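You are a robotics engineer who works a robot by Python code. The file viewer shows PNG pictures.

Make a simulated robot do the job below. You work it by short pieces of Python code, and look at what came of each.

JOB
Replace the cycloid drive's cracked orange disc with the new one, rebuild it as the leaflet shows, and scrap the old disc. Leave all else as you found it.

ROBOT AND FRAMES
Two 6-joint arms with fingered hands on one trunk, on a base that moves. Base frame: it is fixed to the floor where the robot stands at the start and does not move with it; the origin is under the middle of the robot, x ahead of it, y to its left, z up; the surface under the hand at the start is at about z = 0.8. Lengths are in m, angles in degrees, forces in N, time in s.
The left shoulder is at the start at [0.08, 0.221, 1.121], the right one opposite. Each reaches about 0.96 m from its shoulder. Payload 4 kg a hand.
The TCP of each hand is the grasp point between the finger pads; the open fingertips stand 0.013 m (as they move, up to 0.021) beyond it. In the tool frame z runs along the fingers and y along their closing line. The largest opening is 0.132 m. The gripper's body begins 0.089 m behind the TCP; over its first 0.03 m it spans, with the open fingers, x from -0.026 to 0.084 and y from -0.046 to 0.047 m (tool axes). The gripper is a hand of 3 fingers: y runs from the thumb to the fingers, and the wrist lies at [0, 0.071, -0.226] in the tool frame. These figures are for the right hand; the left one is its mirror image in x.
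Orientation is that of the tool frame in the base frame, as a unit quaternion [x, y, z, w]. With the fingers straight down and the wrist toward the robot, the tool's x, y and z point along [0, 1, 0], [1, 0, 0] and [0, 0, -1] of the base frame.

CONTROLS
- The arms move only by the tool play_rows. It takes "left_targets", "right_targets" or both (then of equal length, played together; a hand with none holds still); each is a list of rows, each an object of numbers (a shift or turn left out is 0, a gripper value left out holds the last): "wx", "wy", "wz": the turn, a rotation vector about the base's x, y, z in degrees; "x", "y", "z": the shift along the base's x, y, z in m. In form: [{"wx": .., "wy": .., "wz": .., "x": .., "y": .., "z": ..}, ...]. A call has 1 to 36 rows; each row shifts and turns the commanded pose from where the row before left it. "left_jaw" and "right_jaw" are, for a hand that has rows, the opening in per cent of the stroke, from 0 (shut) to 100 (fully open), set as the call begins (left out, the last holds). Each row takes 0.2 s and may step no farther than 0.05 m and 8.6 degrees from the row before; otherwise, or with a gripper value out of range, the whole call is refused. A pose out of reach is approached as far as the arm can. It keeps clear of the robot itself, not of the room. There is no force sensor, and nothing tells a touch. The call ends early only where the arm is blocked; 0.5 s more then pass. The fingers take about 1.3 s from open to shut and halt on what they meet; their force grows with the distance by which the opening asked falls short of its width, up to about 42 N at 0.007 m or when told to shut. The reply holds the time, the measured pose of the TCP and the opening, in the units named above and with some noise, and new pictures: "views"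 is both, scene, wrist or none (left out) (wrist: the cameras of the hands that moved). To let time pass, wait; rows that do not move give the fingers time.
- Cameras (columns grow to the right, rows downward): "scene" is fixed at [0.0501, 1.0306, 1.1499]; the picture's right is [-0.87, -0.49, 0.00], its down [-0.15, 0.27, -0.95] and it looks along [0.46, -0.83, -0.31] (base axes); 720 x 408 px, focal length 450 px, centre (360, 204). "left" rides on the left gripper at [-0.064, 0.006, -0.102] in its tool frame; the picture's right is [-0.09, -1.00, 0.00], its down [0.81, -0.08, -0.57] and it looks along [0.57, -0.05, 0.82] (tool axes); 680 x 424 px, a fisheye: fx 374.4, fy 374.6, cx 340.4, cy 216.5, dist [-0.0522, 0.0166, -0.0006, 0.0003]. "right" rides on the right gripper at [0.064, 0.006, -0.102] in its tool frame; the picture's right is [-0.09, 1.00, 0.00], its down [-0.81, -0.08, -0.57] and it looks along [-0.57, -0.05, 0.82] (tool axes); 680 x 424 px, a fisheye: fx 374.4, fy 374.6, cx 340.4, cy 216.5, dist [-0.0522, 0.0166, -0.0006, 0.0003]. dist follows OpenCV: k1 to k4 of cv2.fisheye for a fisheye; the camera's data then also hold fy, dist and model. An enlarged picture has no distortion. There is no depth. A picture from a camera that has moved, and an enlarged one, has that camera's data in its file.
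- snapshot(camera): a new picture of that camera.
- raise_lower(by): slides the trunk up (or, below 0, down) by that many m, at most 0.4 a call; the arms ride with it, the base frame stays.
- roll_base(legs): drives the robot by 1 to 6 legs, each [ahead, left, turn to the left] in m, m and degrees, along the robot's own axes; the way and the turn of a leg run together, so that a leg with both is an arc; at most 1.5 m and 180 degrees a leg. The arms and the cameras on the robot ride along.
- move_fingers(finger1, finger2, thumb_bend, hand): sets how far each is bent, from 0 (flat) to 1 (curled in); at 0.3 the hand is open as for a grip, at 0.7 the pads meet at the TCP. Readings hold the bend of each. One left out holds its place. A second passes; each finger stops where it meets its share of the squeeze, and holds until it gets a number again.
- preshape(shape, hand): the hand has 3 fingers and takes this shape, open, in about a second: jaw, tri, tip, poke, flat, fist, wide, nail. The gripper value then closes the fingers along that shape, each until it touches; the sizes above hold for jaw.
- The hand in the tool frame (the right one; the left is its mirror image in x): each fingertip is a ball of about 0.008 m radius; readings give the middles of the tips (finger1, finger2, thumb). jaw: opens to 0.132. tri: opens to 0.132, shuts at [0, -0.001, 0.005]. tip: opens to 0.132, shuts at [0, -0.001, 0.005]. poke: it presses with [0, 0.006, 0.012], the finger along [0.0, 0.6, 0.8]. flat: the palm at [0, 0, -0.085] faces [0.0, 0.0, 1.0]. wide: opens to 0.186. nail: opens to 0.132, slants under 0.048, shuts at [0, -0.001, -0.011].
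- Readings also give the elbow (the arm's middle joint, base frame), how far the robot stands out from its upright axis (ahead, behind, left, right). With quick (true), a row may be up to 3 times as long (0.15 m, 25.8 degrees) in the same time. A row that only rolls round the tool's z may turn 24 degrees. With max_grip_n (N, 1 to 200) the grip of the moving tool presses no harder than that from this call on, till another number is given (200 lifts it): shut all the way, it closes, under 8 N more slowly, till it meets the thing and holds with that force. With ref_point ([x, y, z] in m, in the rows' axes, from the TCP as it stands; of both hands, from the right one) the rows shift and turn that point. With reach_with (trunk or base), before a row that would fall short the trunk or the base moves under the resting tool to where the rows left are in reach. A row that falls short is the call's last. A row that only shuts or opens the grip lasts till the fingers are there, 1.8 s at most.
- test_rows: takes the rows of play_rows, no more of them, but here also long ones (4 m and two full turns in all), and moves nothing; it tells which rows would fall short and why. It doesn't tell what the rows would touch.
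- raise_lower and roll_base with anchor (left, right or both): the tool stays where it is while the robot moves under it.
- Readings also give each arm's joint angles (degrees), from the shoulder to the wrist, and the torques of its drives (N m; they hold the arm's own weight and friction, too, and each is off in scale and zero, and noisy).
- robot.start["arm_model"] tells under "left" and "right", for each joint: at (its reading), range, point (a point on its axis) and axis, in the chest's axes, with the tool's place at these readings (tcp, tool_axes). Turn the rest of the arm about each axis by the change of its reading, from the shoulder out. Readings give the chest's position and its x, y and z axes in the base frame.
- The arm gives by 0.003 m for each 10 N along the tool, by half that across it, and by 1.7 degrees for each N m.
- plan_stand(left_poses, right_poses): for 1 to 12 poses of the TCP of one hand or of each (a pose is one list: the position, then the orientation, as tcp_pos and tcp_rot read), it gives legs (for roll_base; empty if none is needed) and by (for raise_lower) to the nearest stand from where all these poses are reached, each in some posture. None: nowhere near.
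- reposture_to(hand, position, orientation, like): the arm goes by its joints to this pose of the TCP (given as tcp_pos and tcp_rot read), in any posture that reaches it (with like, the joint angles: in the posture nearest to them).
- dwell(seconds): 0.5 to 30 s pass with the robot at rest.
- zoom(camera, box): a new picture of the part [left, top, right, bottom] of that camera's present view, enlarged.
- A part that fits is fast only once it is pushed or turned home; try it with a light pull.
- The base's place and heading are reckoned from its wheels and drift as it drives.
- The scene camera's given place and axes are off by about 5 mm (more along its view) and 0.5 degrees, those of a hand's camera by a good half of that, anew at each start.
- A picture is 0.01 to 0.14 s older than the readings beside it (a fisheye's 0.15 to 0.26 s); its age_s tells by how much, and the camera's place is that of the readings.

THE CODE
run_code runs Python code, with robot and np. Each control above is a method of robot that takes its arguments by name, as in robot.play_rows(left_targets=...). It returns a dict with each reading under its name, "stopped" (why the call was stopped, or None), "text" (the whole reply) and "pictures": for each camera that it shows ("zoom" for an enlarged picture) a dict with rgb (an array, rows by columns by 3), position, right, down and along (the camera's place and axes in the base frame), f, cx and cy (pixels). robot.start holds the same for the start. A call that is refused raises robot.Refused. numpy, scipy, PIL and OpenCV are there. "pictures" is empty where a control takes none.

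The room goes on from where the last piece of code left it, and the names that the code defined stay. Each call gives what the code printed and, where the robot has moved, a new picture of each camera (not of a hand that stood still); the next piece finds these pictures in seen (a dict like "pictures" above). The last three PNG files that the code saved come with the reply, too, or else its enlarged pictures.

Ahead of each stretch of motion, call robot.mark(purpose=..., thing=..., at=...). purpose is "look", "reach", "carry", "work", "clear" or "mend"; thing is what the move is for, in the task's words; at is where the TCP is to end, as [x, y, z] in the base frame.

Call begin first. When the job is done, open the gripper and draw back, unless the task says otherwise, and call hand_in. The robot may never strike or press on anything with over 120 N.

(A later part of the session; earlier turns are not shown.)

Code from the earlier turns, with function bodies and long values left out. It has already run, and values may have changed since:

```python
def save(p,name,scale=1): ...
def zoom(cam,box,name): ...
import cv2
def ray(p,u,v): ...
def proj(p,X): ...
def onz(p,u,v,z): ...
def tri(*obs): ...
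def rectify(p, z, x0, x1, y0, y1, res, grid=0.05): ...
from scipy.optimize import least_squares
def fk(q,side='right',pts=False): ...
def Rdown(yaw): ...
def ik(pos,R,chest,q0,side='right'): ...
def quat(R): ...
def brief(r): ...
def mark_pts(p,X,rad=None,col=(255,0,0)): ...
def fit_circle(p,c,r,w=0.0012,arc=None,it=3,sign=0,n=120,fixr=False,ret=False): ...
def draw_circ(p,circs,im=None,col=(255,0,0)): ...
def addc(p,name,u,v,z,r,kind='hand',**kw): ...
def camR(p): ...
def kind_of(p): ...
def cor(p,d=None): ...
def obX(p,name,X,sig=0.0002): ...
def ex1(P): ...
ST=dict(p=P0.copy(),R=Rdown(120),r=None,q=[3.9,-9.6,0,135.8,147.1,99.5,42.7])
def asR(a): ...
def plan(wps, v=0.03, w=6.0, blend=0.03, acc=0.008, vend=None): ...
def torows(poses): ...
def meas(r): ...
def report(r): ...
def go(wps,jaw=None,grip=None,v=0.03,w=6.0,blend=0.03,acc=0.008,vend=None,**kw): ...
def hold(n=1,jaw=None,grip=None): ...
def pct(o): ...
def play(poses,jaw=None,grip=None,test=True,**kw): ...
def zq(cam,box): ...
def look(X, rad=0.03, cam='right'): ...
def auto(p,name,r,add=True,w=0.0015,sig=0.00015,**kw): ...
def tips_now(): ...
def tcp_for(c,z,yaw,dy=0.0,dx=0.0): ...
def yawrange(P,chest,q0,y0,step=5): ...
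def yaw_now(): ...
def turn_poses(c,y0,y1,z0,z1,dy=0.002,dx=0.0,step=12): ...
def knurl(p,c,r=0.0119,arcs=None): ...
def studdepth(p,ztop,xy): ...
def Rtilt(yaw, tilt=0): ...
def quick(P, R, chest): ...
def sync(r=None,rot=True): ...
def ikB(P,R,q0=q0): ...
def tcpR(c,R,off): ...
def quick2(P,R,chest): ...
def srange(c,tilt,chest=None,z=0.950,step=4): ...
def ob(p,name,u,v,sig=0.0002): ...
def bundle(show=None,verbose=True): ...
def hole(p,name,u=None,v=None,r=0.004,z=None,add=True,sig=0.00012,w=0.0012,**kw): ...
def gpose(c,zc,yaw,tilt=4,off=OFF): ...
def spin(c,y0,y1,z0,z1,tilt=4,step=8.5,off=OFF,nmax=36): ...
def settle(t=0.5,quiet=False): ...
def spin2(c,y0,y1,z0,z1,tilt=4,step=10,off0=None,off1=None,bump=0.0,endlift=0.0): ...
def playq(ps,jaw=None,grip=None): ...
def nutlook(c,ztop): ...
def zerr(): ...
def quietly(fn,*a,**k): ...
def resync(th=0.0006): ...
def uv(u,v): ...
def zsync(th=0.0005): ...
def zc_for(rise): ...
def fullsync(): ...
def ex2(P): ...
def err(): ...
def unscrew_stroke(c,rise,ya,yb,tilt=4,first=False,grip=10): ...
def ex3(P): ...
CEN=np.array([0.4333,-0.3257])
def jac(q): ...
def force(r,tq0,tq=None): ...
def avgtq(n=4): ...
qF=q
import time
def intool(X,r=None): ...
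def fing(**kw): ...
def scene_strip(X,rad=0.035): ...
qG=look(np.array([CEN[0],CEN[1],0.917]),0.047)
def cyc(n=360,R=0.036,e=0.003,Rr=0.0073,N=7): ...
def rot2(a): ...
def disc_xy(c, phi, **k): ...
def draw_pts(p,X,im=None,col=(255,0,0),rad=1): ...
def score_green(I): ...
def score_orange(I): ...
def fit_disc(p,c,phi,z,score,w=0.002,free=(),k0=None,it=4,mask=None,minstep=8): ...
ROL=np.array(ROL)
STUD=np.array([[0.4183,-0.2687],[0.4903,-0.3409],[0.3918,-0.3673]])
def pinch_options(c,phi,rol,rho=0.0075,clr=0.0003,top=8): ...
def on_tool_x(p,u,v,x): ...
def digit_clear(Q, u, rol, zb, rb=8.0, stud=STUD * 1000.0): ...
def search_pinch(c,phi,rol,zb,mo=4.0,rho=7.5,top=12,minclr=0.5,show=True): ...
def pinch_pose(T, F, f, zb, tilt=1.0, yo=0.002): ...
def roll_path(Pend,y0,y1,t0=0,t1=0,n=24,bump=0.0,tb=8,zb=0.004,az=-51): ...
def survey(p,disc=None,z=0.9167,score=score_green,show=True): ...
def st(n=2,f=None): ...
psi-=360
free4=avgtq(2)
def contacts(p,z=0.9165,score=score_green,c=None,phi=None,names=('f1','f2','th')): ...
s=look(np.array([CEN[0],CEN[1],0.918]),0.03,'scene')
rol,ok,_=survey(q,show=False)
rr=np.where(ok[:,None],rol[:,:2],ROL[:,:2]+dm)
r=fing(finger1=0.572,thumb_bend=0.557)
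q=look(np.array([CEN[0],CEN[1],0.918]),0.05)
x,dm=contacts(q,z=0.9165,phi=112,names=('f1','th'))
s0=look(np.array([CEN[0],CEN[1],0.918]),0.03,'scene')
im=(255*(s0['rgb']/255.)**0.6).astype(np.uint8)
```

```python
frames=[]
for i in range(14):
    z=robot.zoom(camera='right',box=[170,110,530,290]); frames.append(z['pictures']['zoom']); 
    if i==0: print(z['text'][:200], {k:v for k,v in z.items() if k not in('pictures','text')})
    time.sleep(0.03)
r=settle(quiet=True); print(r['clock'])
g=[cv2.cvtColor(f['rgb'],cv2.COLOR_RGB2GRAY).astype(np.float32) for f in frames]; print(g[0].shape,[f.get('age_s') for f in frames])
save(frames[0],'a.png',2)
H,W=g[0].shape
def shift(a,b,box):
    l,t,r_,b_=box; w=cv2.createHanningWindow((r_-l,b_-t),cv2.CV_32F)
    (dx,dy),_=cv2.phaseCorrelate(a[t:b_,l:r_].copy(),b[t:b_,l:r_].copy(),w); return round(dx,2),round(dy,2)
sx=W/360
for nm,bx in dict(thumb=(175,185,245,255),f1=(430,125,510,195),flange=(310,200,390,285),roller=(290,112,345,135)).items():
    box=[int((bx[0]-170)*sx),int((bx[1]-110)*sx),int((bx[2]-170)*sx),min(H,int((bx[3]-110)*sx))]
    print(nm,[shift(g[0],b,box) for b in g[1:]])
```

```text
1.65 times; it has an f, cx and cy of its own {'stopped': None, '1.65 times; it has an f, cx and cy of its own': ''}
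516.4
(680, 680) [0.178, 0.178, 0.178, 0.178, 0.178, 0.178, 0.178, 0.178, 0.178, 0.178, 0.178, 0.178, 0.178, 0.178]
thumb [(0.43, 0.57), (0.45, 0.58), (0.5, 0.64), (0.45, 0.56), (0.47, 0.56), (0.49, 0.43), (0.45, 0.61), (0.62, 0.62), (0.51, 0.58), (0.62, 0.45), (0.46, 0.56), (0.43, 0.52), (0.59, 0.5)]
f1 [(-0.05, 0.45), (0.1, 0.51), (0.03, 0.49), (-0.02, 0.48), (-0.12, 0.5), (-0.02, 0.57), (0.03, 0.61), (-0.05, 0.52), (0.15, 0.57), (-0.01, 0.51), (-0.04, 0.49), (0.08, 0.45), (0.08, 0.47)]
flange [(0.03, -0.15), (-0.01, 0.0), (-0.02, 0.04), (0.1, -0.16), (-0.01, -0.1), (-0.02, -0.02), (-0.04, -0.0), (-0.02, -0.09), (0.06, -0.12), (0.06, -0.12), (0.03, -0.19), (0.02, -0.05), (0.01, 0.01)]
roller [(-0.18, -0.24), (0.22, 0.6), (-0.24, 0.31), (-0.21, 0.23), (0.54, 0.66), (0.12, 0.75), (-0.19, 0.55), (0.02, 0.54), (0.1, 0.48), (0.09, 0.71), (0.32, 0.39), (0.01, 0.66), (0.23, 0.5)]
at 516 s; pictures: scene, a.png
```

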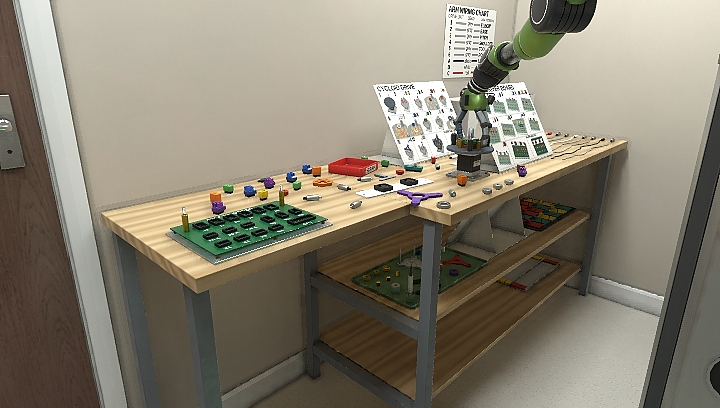

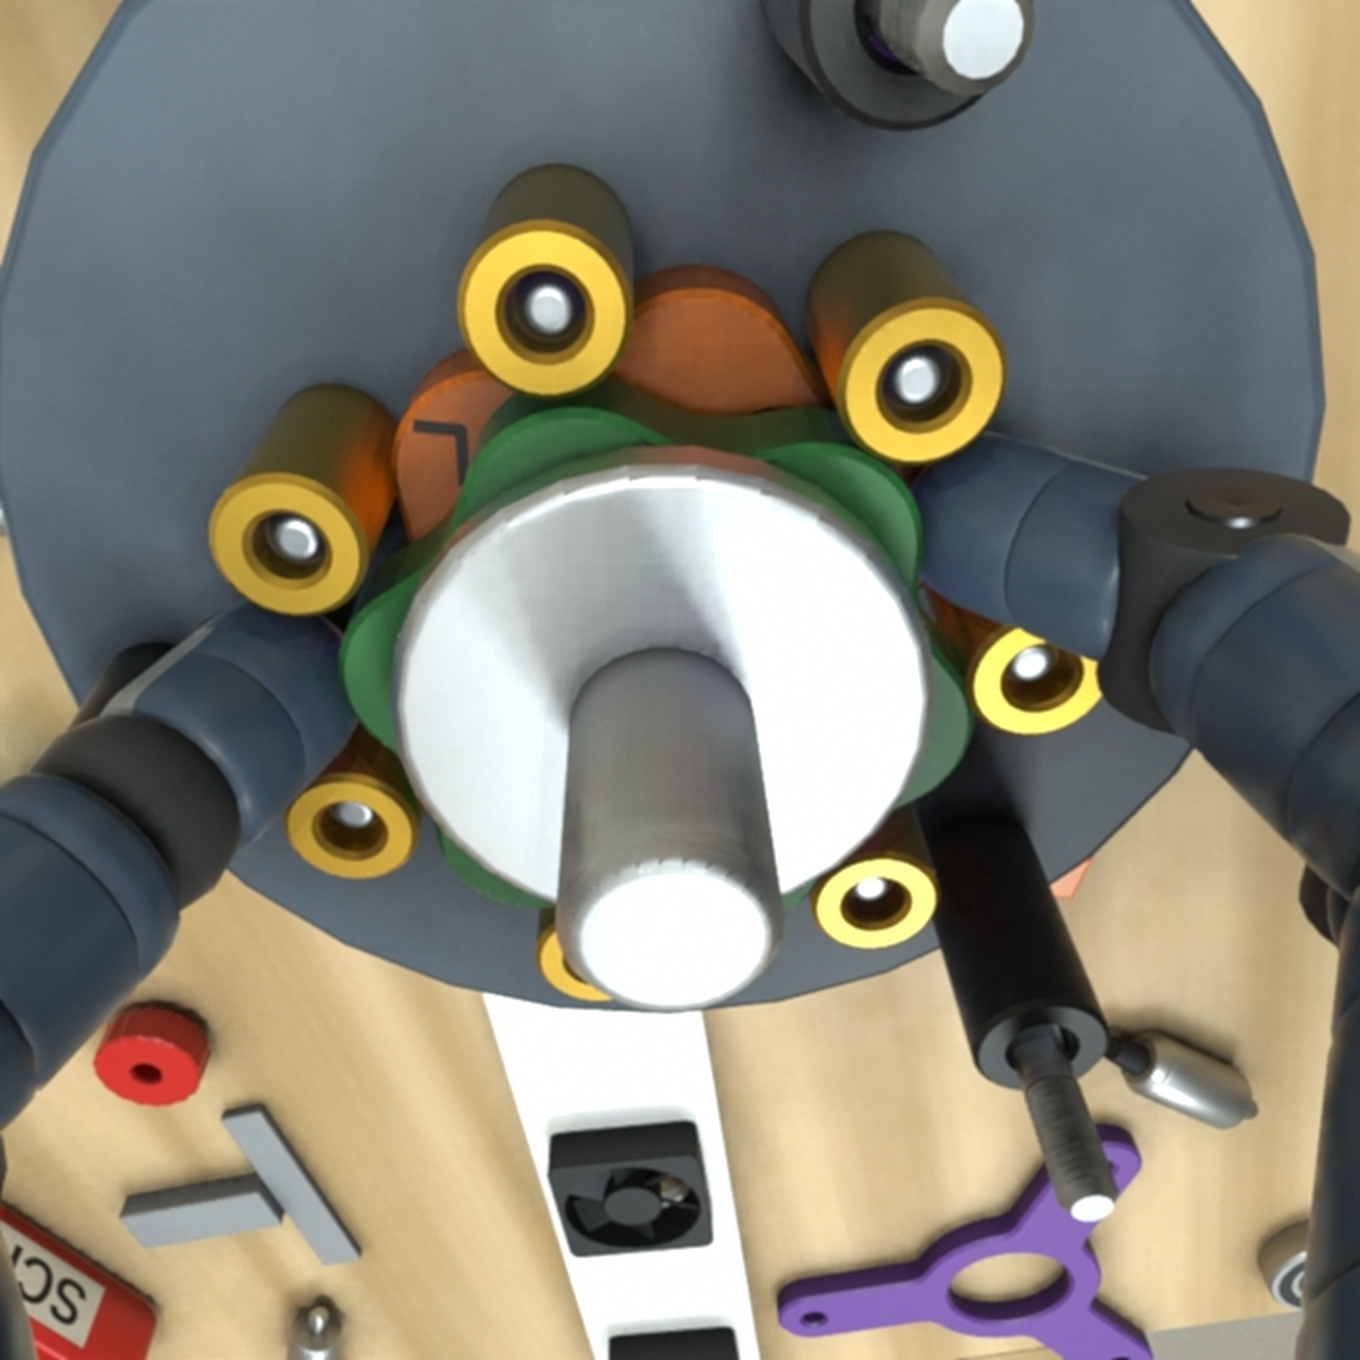

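```python
robot.mark(purpose='carry',thing='green disc with the flange on it',at=[0.467,-0.155,0.816])
def side(z=0.918,rad=0.03):
    s=look(np.array([CEN[0],CEN[1],z]),rad,'scene'); return (255*(s['rgb']/255.)**0.65).astype(np.uint8)
P=ST['p'].copy()
r=go([(P+[0,0.0003,0.0035],None)],v=0.002,acc=0.002); print(force(r,free4)[0])
st(1,free4); s1=side()
save(np.vstack([(255*(s0['rgb']/255.)**0.65).astype(np.uint8),s1]),'c.png',1.5)
```

```text
t 517.5 stop None pos [ 0.4339 -0.3287  0.9186] err mm [-0.7  0.  -1.6] rot err [ 0.23  0.28 -0.04] open 0.0562 bend [0.54, 0.36, 0.54] 
   q [54.8, 22.8, 0.0, 55.1, 27.0, -45.5, 136.3] tq [0.14, 13.5, 1.87, 7.7, 0.29, 0.42, 0.13] chz 1.5846 
   tips [[0.012, 0.0344, 0.0065], [-0.0113, 0.0633, 0.0053], [0.0005, -0.036, 0.0042]]
[ 0.4 -0.6 -0. ]
   518.0 [0.4337, -0.3285, 0.9185] [0.54, 0.36, 0.54] [[34.4, 6.5], [63.3, 5.3], [-36.5, 5.6]] [-0.2  0.   0.5]
at 518 s; pictures: scene, c.png
```

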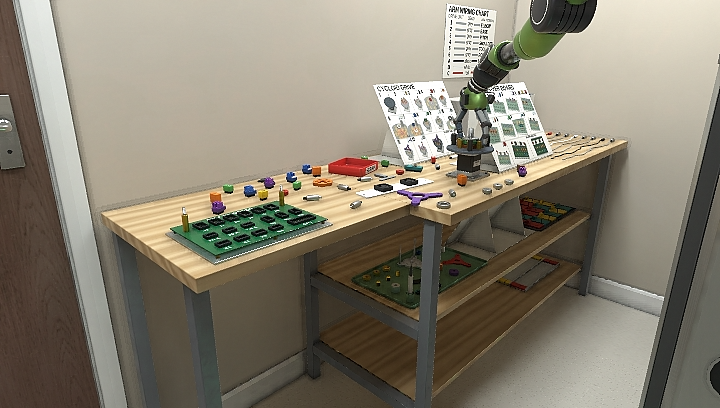

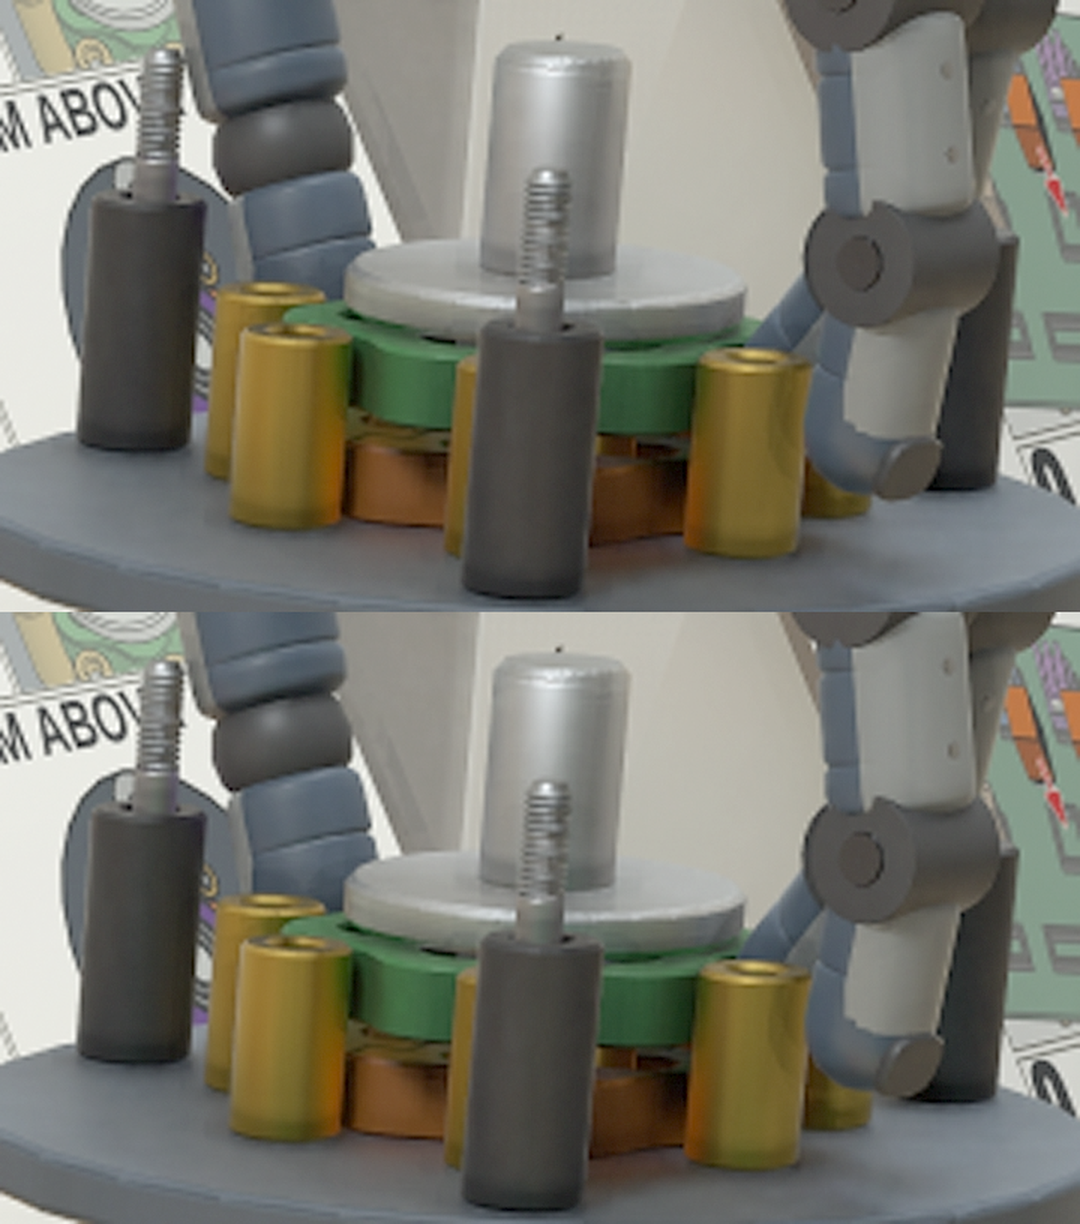

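```python
P=ST['p'].copy()
r=go([(P+[0,0,0.004],None)],v=0.002,acc=0.002); print(force(r,free4)[0])
st(1,free4); s2=side()
save(np.vstack([s1,s2]),'c.png',1.5)
q=look(np.array([CEN[0],CEN[1],0.918]),0.05); x,dm=contacts(q,z=0.9185,phi=112,names=('f1','th')); save(q,'a.png',1.5)
```

```text
t 519.1 stop None pos [ 0.4353 -0.3289  0.9251] err mm [ 0.7 -0.2  0.9] rot err [ 0.17  0.38 -0.04] open 0.0507 bend [0.56, 0.36, 0.55] 
   q [54.8, 22.7, 0.0, 56.5, 26.4, -46.6, 137.1] tq [-0.06, 12.51, 1.44, 6.63, 0.43, 0.44, 0.1] chz 1.5846 
   tips [[0.0127, 0.0312, 0.0057], [-0.0113, 0.0633, 0.0053], [-0.0002, -0.0342, 0.0045]]
[-0.9 -0.1  3.4]
   519.6 [0.435, -0.3288, 0.9253] [0.56, 0.36, 0.55] [[30.5, 5.1], [63.3, 5.3], [-34.2, 4.5]] [-1.3 -0.2  4.2]
roller shifts [(0.4, -1.6), (0.2, -1.8), None, None, (-0.7, -1.1), (-1.1, -1.0), (-0.4, -1.0)] mean [-0.33 -1.3 ]
disc [ 432.91 -325.6   111.73] 132 0.72 ecc [0.1 1.6] 88
  f1 [-30.3   1. ] z 0.9204 to disc 2.8 normal 152 rollers [1 0] [8.5 8.9]
  th [ 31.4 -15. ] z 0.9206 to disc 5.2 normal -14 rollers [4 5] [ 7.3 10.6]
at 521 s; pictures: scene, right, c.png, a.png
```

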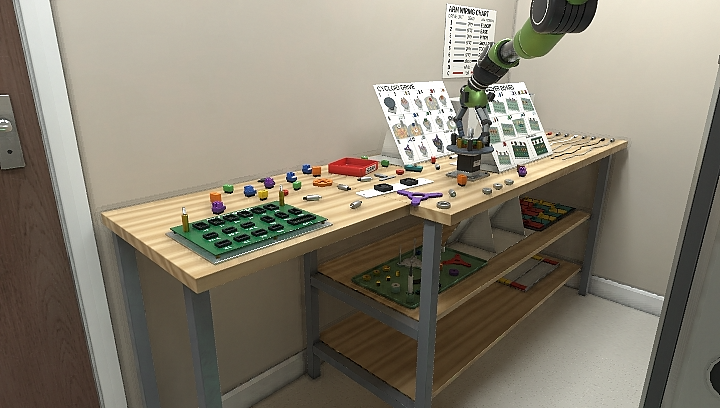

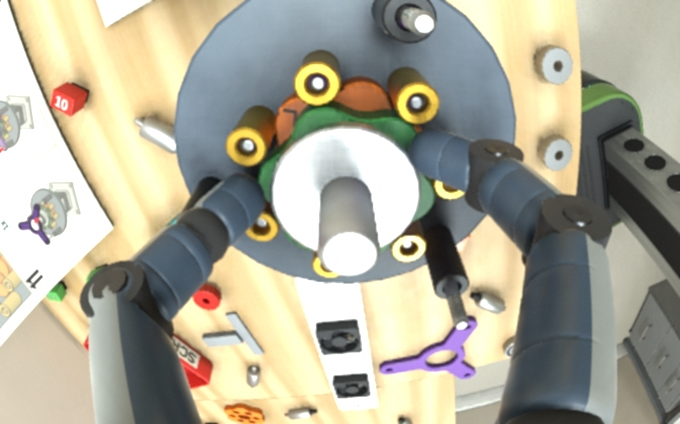

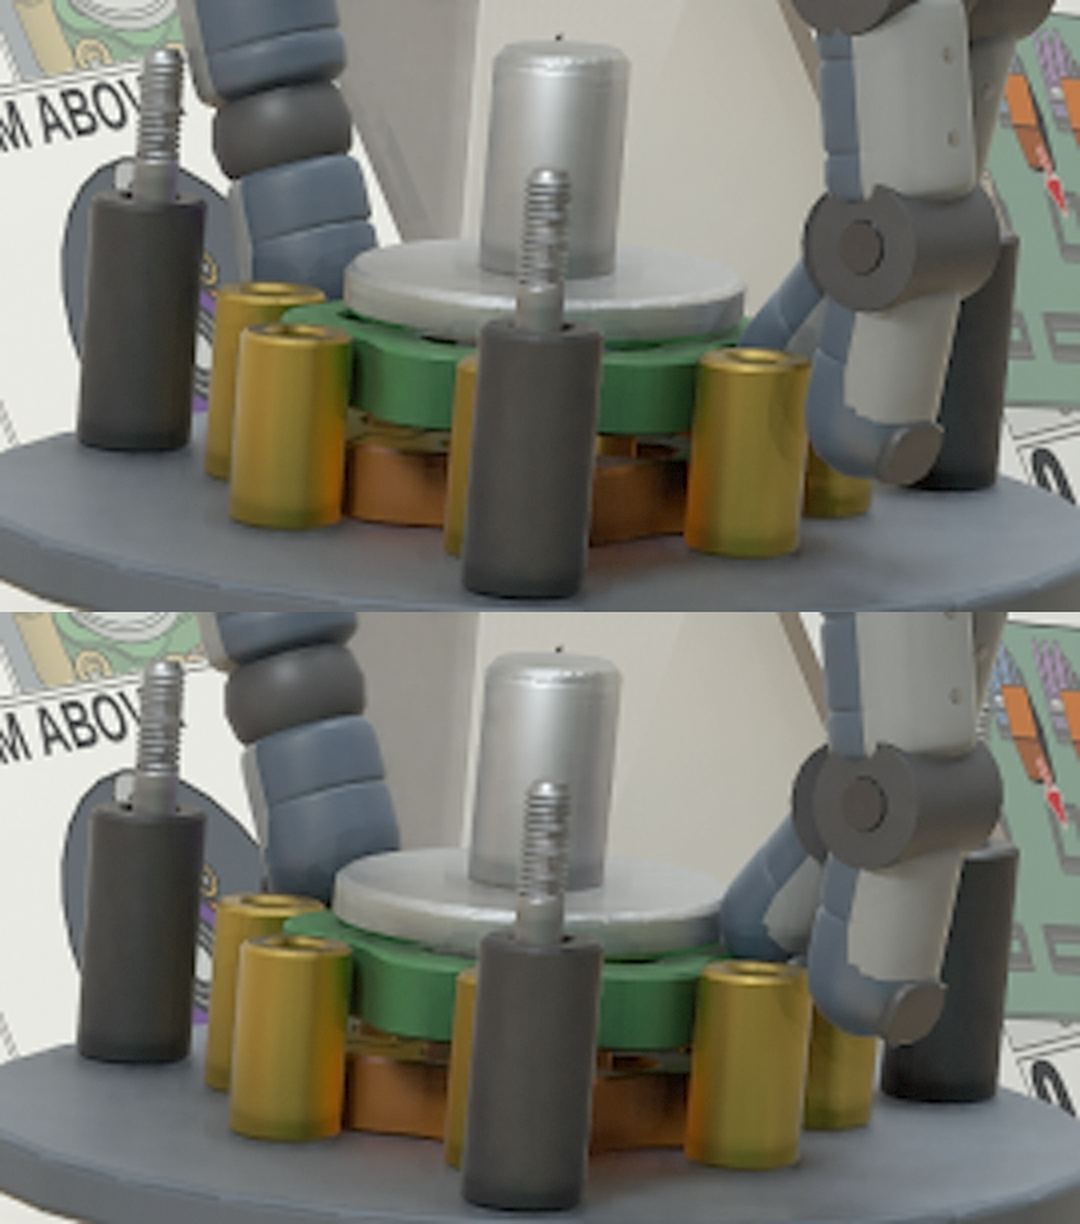

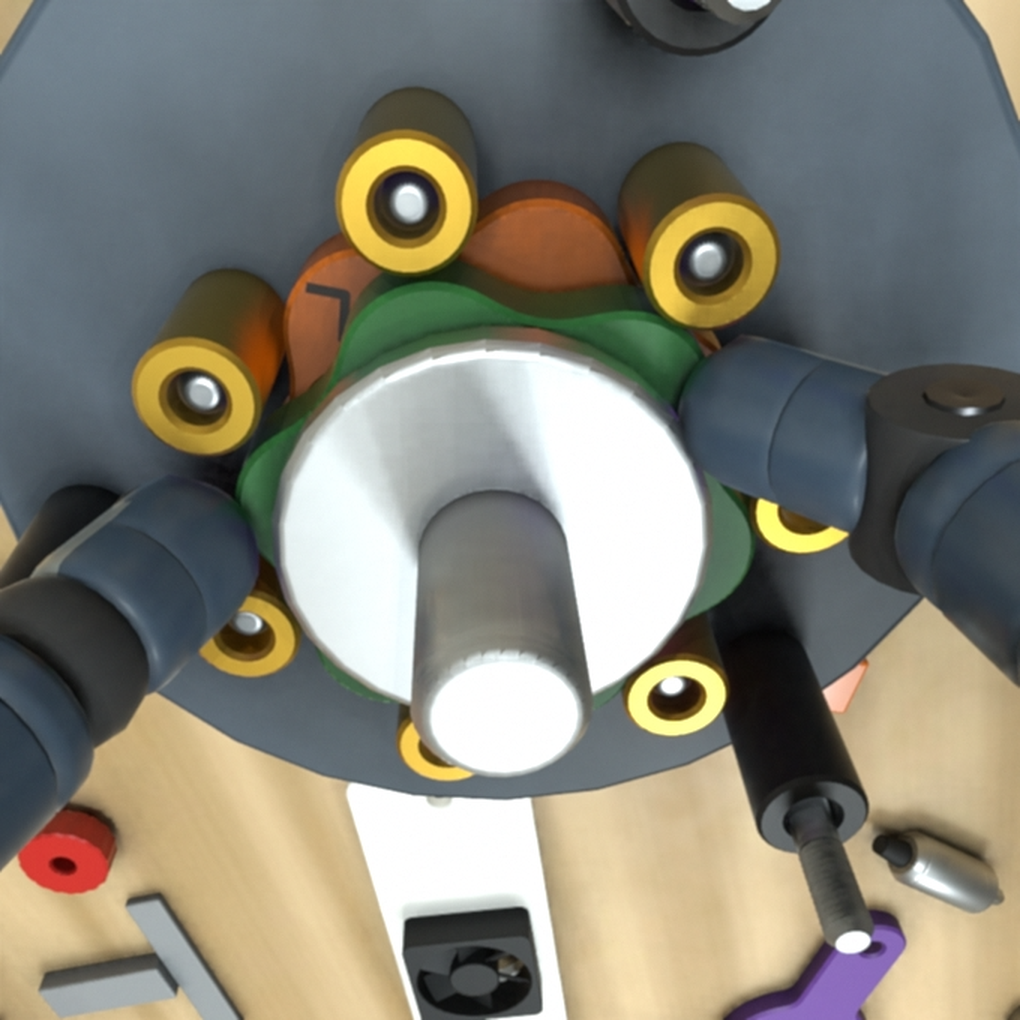

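```python
robot.mark(purpose='mend',thing='green disc with the flange on it',at=[0.4355,-0.323,0.917])
r=fing(finger1=0.50,thumb_bend=0.51)
r=go([((0.4345,-0.328,0.968),None)],v=0.015,acc=0.006,vend=0.008,grip=10)
C0=ROL[:,:2].mean(0); u=np.array([np.cos(np.radians(49.5)),np.sin(np.radians(49.5))])
M=C0+0.0030*u
ps=roll_path([M[0],M[1],0.966],psi,49.5,0,-0.8,bump=0.008,tb=8,zb=0.012)
Rg=Rtilt(49.5,-0.8)
dn=[(np.array([M[0],M[1],z]),Rg) for z in (0.958,0.949,0.942,0.938,0.936)]
r=playq(ps+dn,jaw=pct(0.066))
free6=avgtq(2); brief(ST['r'])
q=look(np.array([CEN[0],CEN[1],0.92]),0.055); x,dm=contacts(q,phi=111.5)
P,R=meas(ST['r']); T=tips_now(); T[2]+=R@[0,0.002,0]
im=mark_pts(q,T,0.008); im=draw_circ(q,[([t[0],t[1],0.9172],0.008) for t in T],im,(0,255,255)); save(im,'a.png',1.5)
rol,ok,_=survey(q,show=False)
for i in (3,0,6): print('roller',i,intool(rol[i,:3]))
```

```text
t 522.7 stop None pos [ 0.4356 -0.3278  0.924 ] err mm [ 1.   0.9 -0.2] rot err [ 0.23  0.28 -0.2 ] open 0.0674 bend [0.5, 0.36, 0.49] 
   q [54.8, 22.6, 0.0, 56.3, 26.6, -46.3, 137.0] tq [-0.46, 14.73, 1.17, 8.02, 0.36, 0.47, 0.12] chz 1.5852 
   tips [[0.0118, 0.0401, 0.0054], [-0.0113, 0.0633, 0.0053], [0.0003, -0.0406, 0.0029]]
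t 524.1 stop None pos [ 0.4351 -0.3265  0.9659] err mm [ 0.6  1.5 -2.1] rot err [ 0.23  0.28 -0.04] open 0.0664 bend [0.5, 0.36, 0.51] 
   q [54.8, 20.5, 0.0, 66.8, 23.6, -53.9, 141.5] tq [-0.23, 13.91, 1.41, 8.51, 0.21, 0.57, 0.17] chz 1.5852 
   tips [[0.0118, 0.0401, 0.0054], [-0.0113, 0.0633, 0.0053], [-0.0001, -0.04, 0.0041]]
t 530.5 stop None pos [ 0.4349 -0.3238  0.934 ] err mm [-0.2 -0.2 -2. ] rot err [ 0.23  0.11 -0.21] open 0.066 bend [0.5, 0.5, 0.5] 
   q [43.4, 33.6, 0.0, 39.9, -42.3, -75.7, -81.3] tq [0.22, 16.53, 1.49, 6.87, -0.56, 0.19, 0.11] chz 1.5852 
   tips [[0.0118, 0.0409, 0.0047], [-0.0122, 0.0411, 0.0047], [0.0003, -0.0413, 0.0032]]
t 531.5 stopped None pos [0.435, -0.3241, 0.934] yaw 49.3 z [-0.012 -0.008 -1.   ] open 0.066 bend [0.5, 0.5, 0.5] 
   q [43.4, 33.6, 0.0, 39.9, -42.3, -75.6, -81.3] tq [-0.33, 15.87, 1.94, 7.31, -0.46, 0.08, 0.05] chest [0.0045, 0.3368, 1.5852] 
   tips [[0.0118, 0.0409, 0.0047], [-0.0122, 0.0411, 0.0047], [0.0003, -0.0413, 0.0032]]
roller shifts [(0.6, -1.5), (0.5, -0.8), (0.3, -1.0), (0.2, -0.9), (1.0, -0.7), (0.3, -1.2), None] mean [ 0.49 -1.01]
disc [ 434.33 -324.76  110.61] 233 0.91 ecc [0.7 2.1] 73
  f1 [19.  41.5] z 0.9288 to disc 13.7 normal 52 rollers [3 2] [ 7.4 19.5]
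  f2 [37.3 26. ] z 0.9287 to disc 13.6 normal 44 rollers [3 4] [ 6.8 20.1]
  th [-24.6 -26.8] z 0.9314 to disc 12.0 normal -109 rollers [0 6] [ 7.8 10.4]
roller 3 [-0.7 33.8 16.3]
roller 0 [ 14.7 -35.8  17.4]
roller 6 [-15.4 -34.3  17.2]
at 531 s; pictures: scene, right, a.png
```

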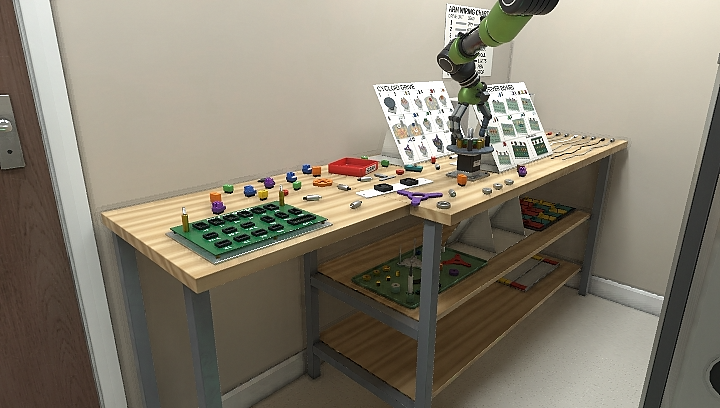

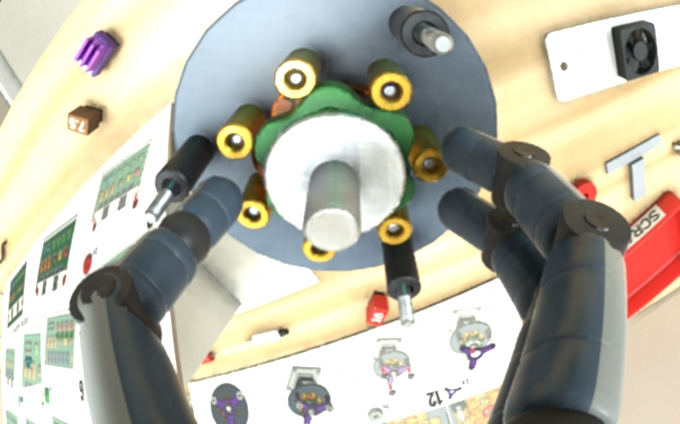

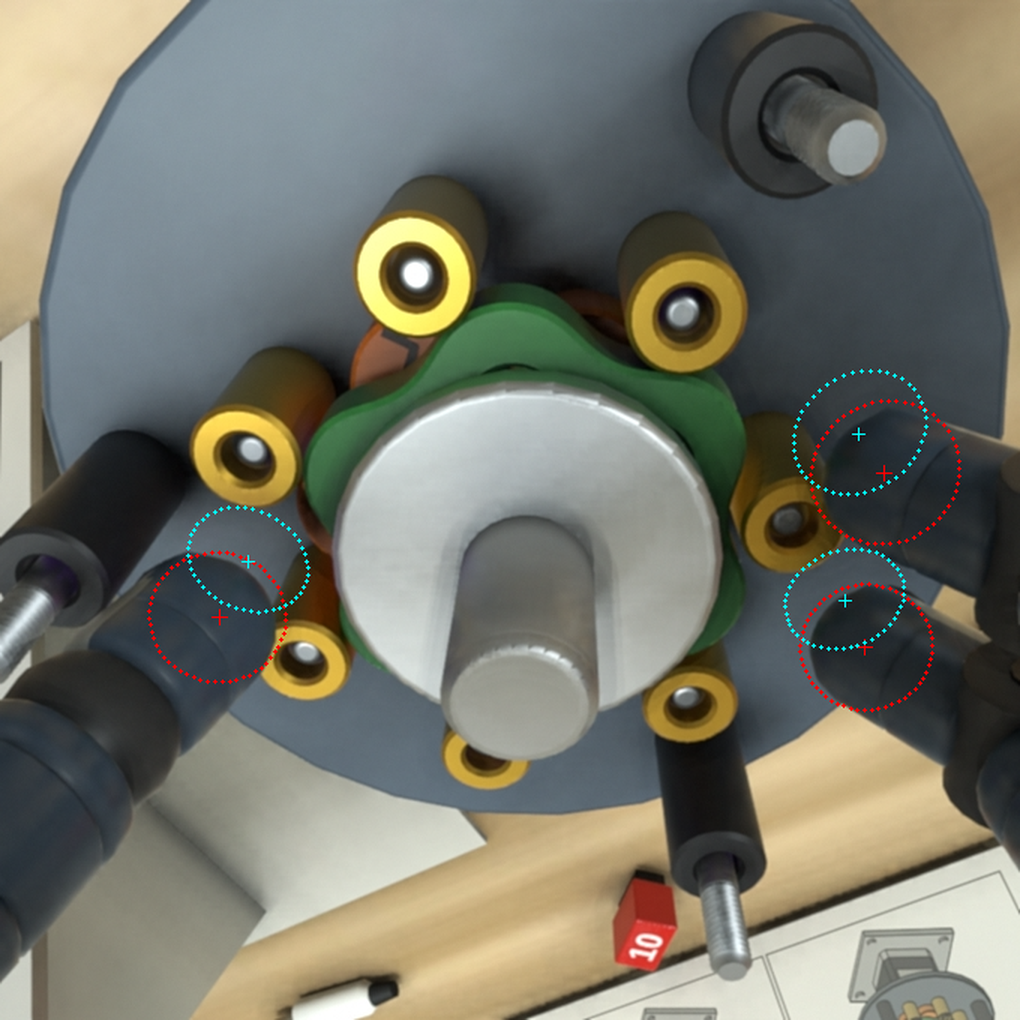

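```python
P,R=meas(ST['r'])
d=R@np.array([-0.0005,0.0008,0]); d[2]=0
tg=ST['p']+d
r=go([((tg[0],tg[1],0.927),None),((tg[0],tg[1],0.9168),None)],v=0.004,acc=0.003,vend=0.0015,blend=0.003)
st(2,free6)
q=look(np.array([CEN[0],CEN[1],0.918]),0.055); x,dm=contacts(q,phi=111); save(q,'a.png',1.5)
rol,ok,_=survey(q,show=False)
for i in (3,0,6): print('roller',i,intool(rol[i,:3]))
save(side(),'c.png',1.5)
```

```text
t 533.1 stop None pos [ 0.4361 -0.3239  0.916 ] err mm [ 0.1 -0.6 -0.8] rot err [ 0.01  0.19 -0.21] open 0.0659 bend [0.5, 0.5, 0.5] 
   q [43.3, 37.1, 0.0, 30.1, -43.6, -71.1, -76.7] tq [-0.03, 17.01, 1.44, 6.33, -0.56, 0.06, 0.11] chz 1.5852 
   tips [[0.0118, 0.0409, 0.0047], [-0.0122, 0.0411, 0.0047], [0.0003, -0.0413, 0.0032]]
   533.6 [0.4361, -0.3239, 0.9159] [0.5, 0.5, 0.5] [[40.9, 4.7], [41.1, 4.7], [-41.3, 3.2]] [0.8 0.5 0.6]
   534.1 [0.436, -0.3239, 0.9158] [0.5, 0.5, 0.5] [[40.9, 4.7], [41.1, 4.7], [-41.3, 3.2]] [0.8 0.4 0.7]
roller shifts [(-0.4, 0.1), (-0.5, 0.4), (-1.0, -0.0), None, (-1.0, 0.8), None, (-0.9, 0.6)] mean [-0.79  0.36]
disc [ 433.11 -323.63  110.46] 229 0.57 ecc [0.7 1.9] 69
  f1 [21.3 40.3] z 0.9106 to disc 14.5 normal 47 rollers [3 2] [ 5.9 21.7]
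  f2 [39.6 24.8] z 0.9104 to disc 14.7 normal 39 rollers [3 4] [ 8.8 19.2]
  th [-22.3 -28. ] z 0.9132 to disc 11.3 normal -150 rollers [6 0] [ 7.6 10.1]
roller 3 [ 1.1 33.  -1.9]
roller 0 [ 17.2 -36.3  -0.8]
roller 6 [-14.  -36.3  -0.9]
at 534 s; pictures: scene, right, a.png, c.png
```

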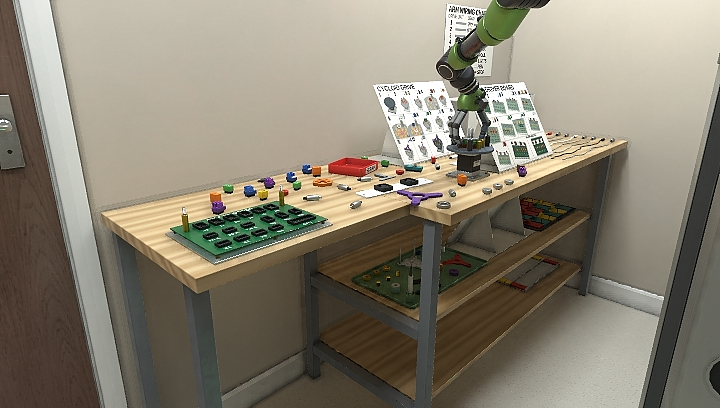

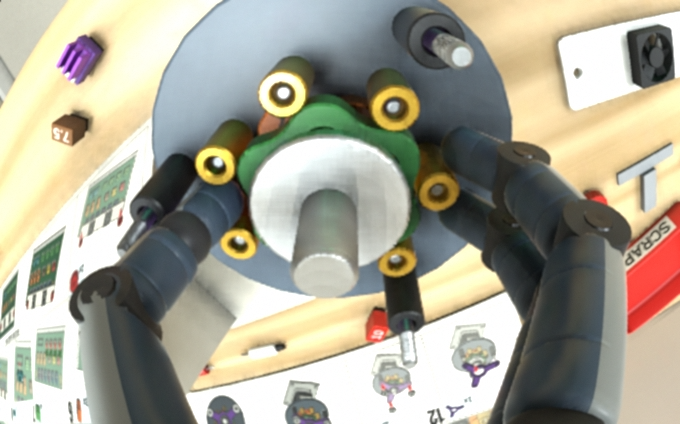

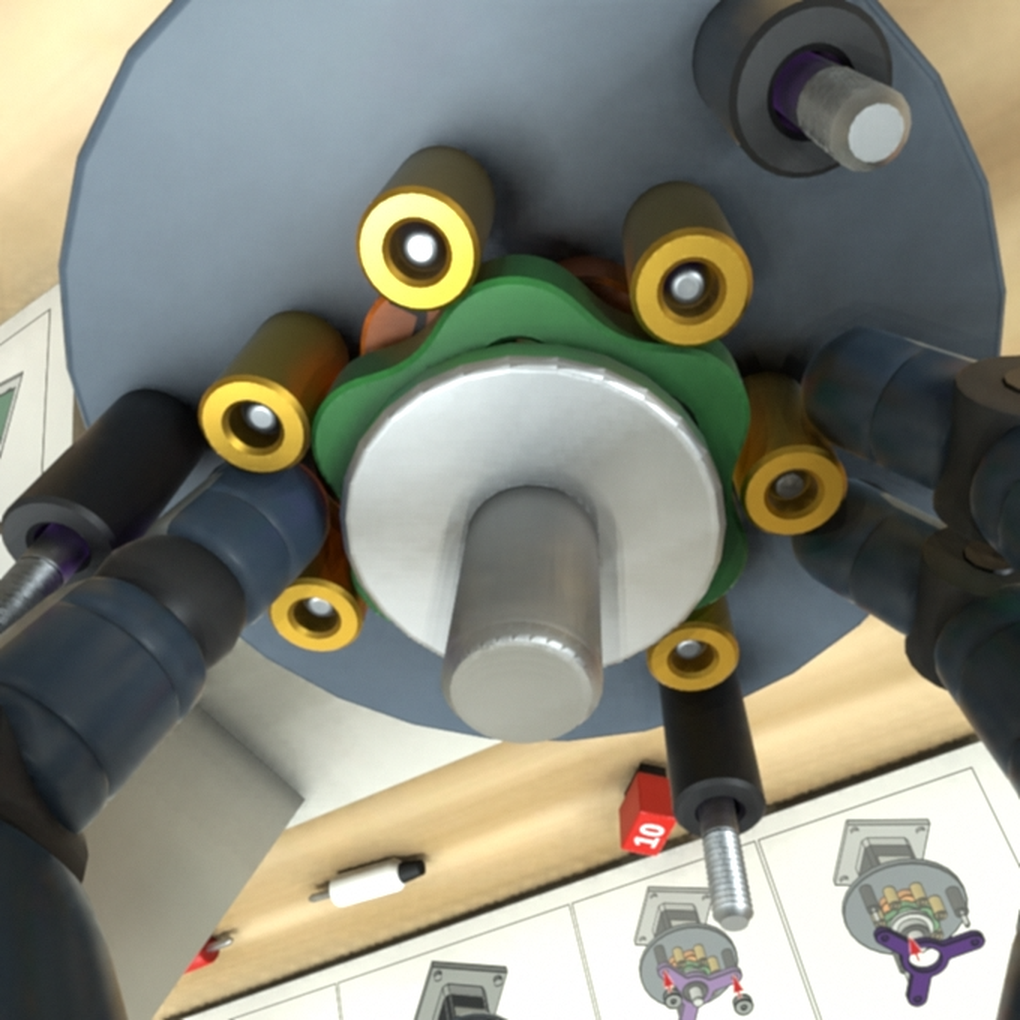

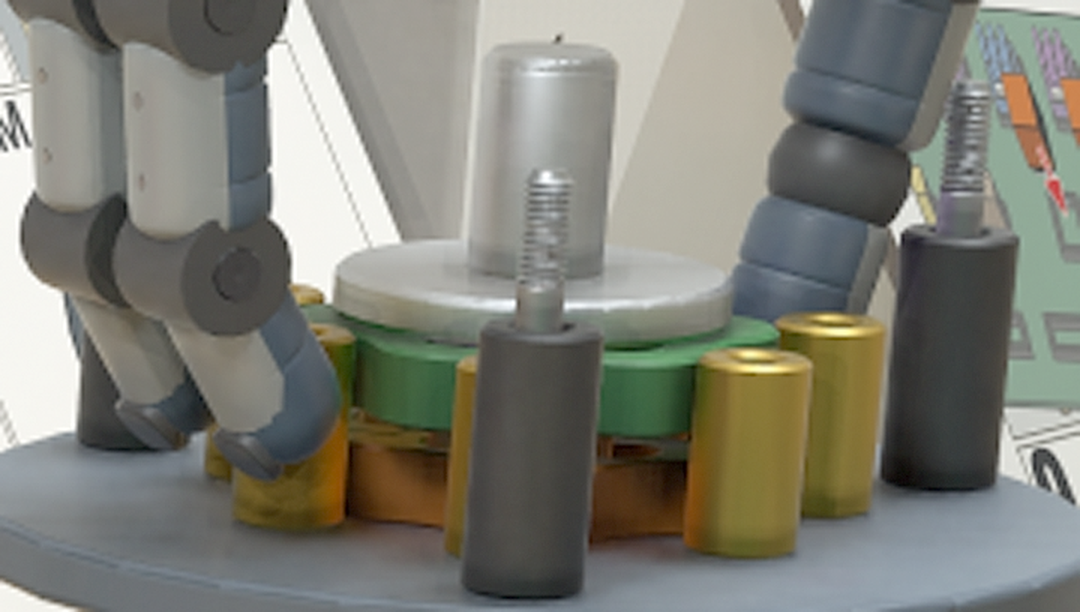

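```python
def pin_dot(p,X,rad=0.0030):
    # centroid of the bright pin top near X
    u,v=proj(p,X)[0]; H,W=p['rgb'].shape[:2]; k=p['f']/np.linalg.norm(np.array(X)-p['position']); h=int(rad*k)+1
    if not(h<u<W-h-1 and h<v<H-h-1): return None
    for it in range(3):
        ui,vi=int(round(u)),int(round(v))
        if not(h<ui<W-h-1 and h<vi<H-h-1): return None
        S=p['rgb'][vi-h:vi+h+1,ui-h:ui+h+1].astype(float); g=S.min(2)-0.8*(S.max(2)-S.min(2))
        yy,xx=np.mgrid[-h:h+1,-h:h+1]; g=np.where(np.hypot(xx,yy)<h,g,g.min()); g=cv2.GaussianBlur(g,(0,0),1.0)
        m=(g>g.max()-0.3*(g.max()-np.median(g))).astype(np.uint8); n,lab,stt,cen=cv2.connectedComponentsWithStats(m); j=lab[np.unravel_index(g.argmax(),g.shape)]
        u,v=ui-h+cen[j][0],vi-h+cen[j][1]; area=stt[j,4]/k**2*1e6
    if g.max()-np.median(g)<35 or not(2.5<area<12): return None
    return np.array([u,v]),area
PINA=-156.5-np.arange(7)*360/7
def pinpos(R=0.036,a0=0,z=0.914,c=CEN): return np.stack([c[0]+R*np.cos(np.radians(PINA+a0)),c[1]+R*np.sin(np.radians(PINA+a0)),np.full(7,z)],1)
STUD3=np.c_[STUD,np.full(3,0.9447)]
def feats(p,d0=np.zeros(3),pins=None):
    pins=pinpos() if pins is None else pins; out=[]
    for i,X in enumerate(pins):
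        r=pin_dot(p,X+d0)
        if r is not None: out.append(('p',i,r[0]))
    for i,X in enumerate(STUD3):
        u,v=proj(p,X+d0)[0]
        if 15<u<p['rgb'].shape[1]-15 and 15<v<p['rgb'].shape[0]-15:
            c,rr,inl=fit_circle(p,X+d0,0.0020,w=0.0012,sign=-1)
            if inl>0.7 and 0.0016<rr<0.0026: out.append(('s',i,proj(p,c)[0]))
    return out
pw=cor(robot.snapshot(camera='right')['pictures']['right'])
qW=look(np.array([CEN[0],CEN[1],0.925]),0.075)
IM=[qG,qF,q,qW]; D0=[np.zeros(3),np.array([-0.0008,0,0]),np.r_[dm,0],np.r_[dm,0]]
FE=[feats(p_,d_) for p_,d_ in zip(IM,D0)]; print([[a+str(i) for a,i,_ in f] for f in FE])
def res(x):
    pins=pinpos(x[0]/1e3,x[1],x[2]/1e3); out=[]
    for k,(p_,f) in enumerate(zip(IM,FE)):
        d=x[3+3*min(k,2):6+3*min(k,2)]/1e3
        for a,i,uv_ in f:
            X=(pins[i] if a=='p' else STUD3[i])+d; out+=list((proj(p_,X)[0]-uv_)*np.linalg.norm(X-p_['position'])/p_['f']*1e3)
    return np.array(out+[x[5]*0.3,x[8]*0.3])
s=least_squares(res,np.r_[36,0,914,np.zeros(9)],loss='soft_l1',f_scale=0.15); print(s.x.round(2)); print(s.fun.round(2))
im=np.ascontiguousarray(qW['rgb'].copy())
for a,i,uv_ in FE[3]: cv2.drawMarker(im,(int(round(uv_[0])),int(round(uv_[1]))),(255,0,0),cv2.MARKER_CROSS,8,1)
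save(im,'a.png',1.5)
```

```text
[['p0', 'p1', 'p6'], ['p0', 'p1', 'p3', 'p4', 'p5', 'p6'], ['p0', 'p1', 'p2', 'p3', 'p6', 's0', 's1'], ['p0', 'p1', 'p2', 'p3', 'p4', 'p6', 's0', 's1', 's2']]
[ 35.94  -0.01 914.11  -0.47  -0.2    0.8   -0.87  -0.08  -0.34  -1.13
  -0.01  -0.09]
[ 0.03 -0.04 -0.1   0.1   0.06 -0.08  0.02 -0.09 -0.14 -0.06  0.08 -1.18
 -0.19  0.39  0.02  0.57  0.18  0.03 -0.12  0.06 -0.05 -0.08 -0.09  0.51
  0.3   0.29  0.   -0.2   0.26  0.04 -0.03 -0.2  -0.05 -0.01 -0.01 -0.05
  0.04  0.29 -0.03 -0.13  0.08  0.01  0.05 -0.2   0.31  0.07 -0.25 -0.35
 -0.11  0.26  0.24 -0.1 ]
at 534 s; pictures: a.png
```

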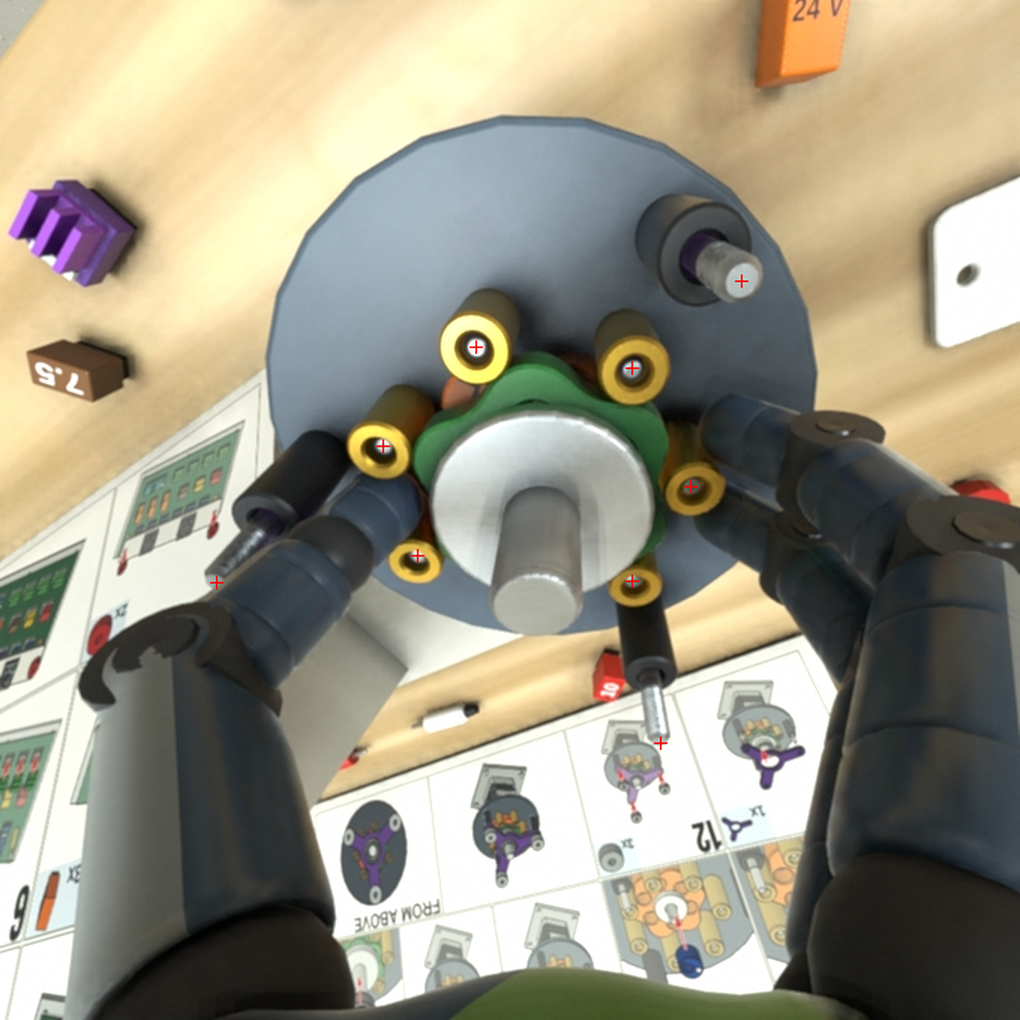

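```python
PINS=pinpos(0.03595,0,0.9141)
def locate(p,d0=None,show=True):
    d=np.zeros(3) if d0 is None else np.array(d0,float)
    for it in range(2):
        f=feats(p,d,PINS)
        def res(x):
            out=[]
            for a,i,uv_ in f:
                X=(PINS[i] if a=='p' else STUD3[i])+x/1e3; out+=list((proj(p,X)[0]-uv_)*np.linalg.norm(X-p['position'])/p['f']*1e3*(1 if a=='p' or np.degrees(np.arccos((p['position']-X)[2]/np.linalg.norm(p['position']-X)))<35 else 0.3))
            return np.array(out+[x[2]*0.12])
        s=least_squares(res,d*1e3,loss='cauchy',f_scale=0.2); d=s.x/1e3
    if show: print('locate',s.x.round(2),[a+str(i) for a,i,_ in f],'rms %.2f'%np.sqrt(np.median(s.fun**2)))
    return d
def shifted(p,d):
    # picture whose camera is moved so that the drive appears at its nominal place
    q=dict(p); q['position']=np.array(p['position'])-d; return q
def real_pose(d,r=None):
    P,R=meas(r or ST['r']); return P-d,R
r=go([(ST['p']+[-0.0009,0.0008,0],None)],v=0.001,acc=0.001)
settle(quiet=True)
qW=look(np.array([CEN[0],CEN[1],0.925]),0.07); d=locate(qW); print('centre in tool',intool(np.r_[CEN[:2],0.9117]+d))
if abs(intool(np.r_[CEN[:2],0.9117]+d)[0])<1.0:
    hold(1,jaw=0,grip=10)
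    st(2,free6)
    qW=look(np.array([CEN[0],CEN[1],0.925]),0.07); d=locate(qW); print('centre in tool',intool(np.r_[CEN[:2],0.9117]+d))
    q=look(np.array([CEN[0],CEN[1],0.918]),0.055); x,dm=contacts(q,phi=111); save(q,'a.png',1.5)
    s1=side(); save(s1,'c.png',1.5)
```

```text
t 534.7 stop None pos [ 0.4356 -0.3234  0.9159] err mm [ 0.5 -0.9 -0.9] rot err [ 0.05  0.29 -0.1 ] open 0.0659 bend [0.5, 0.5, 0.5] 
   q [43.3, 36.7, 0.0, 30.9, -43.6, -71.3, -77.0] tq [1.13, 15.84, 1.43, 6.19, -0.69, -0.48, -0.02] chz 1.5852 
   tips [[0.0118, 0.0409, 0.0047], [-0.0122, 0.0411, 0.0047], [0.0003, -0.0413, 0.0032]]
locate [0.63 0.57 0.61] ['p0', 'p1', 'p2', 'p3', 'p4', 'p6', 's0'] rms 0.08
centre in tool [-0.2 -3.7  3.2]
t 537.9 stop None pos [ 0.4346 -0.3227  0.9151] err mm [-0.5 -0.2 -1.7] rot err [ 0.01  0.19 -0.21] open 0.0491 bend [0.55, 0.53, 0.57] 
   q [43.4, 36.7, 0.0, 30.8, -43.6, -71.3, -76.9] tq [-1.58, 16.07, 1.54, 6.61, 0.36, 0.13, -0.01] chz 1.5852 
   tips [[0.0121, 0.0335, 0.0033], [-0.0123, 0.0371, 0.0043], [-0.0005, -0.0286, 0.0039]]
   538.5 [0.4346, -0.3228, 0.915] [0.55, 0.53, 0.57] [[33.5, 3.3], [37.1, 4.3], [-28.6, 3.9]] [-1.7 -2.8  0.3]
   539.0 [0.4346, -0.3228, 0.915] [0.55, 0.53, 0.57] [[33.5, 3.3], [37.1, 4.3], [-28.6, 3.9]] [-1.7 -2.5  0.9]
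locate [-1.12  0.62  0.75] ['p0', 'p1', 'p2', 'p3', 'p4', 'p6', 's0', 's1'] rms 0.11
centre in tool [ 0.3 -3.3  2.6]
roller shifts [(-0.5, 0.8), (-0.4, 0.8), (-0.6, 0.5), (-1.2, 0.1), (-0.3, 0.9), None, (-0.7, 0.4)] mean [-0.62  0.59]
disc [ 433.59 -322.4   108.98] 196 0.93 ecc [1.  2.9] 70
  f1 [14.7 35.7] z 0.9112 to disc 5.5 normal 52 rollers [3 2] [ 5.3 14.5]
  f2 [35.5 22.5] z 0.9101 to disc 9.4 normal 41 rollers [3 4] [ 5.9 16.8]
  th [-15. -18.] z 0.9115 to disc 0.2 normal -139 rollers [6 0] [11.2 11.7]
at 539 s; pictures: scene, right, a.png, c.png
```

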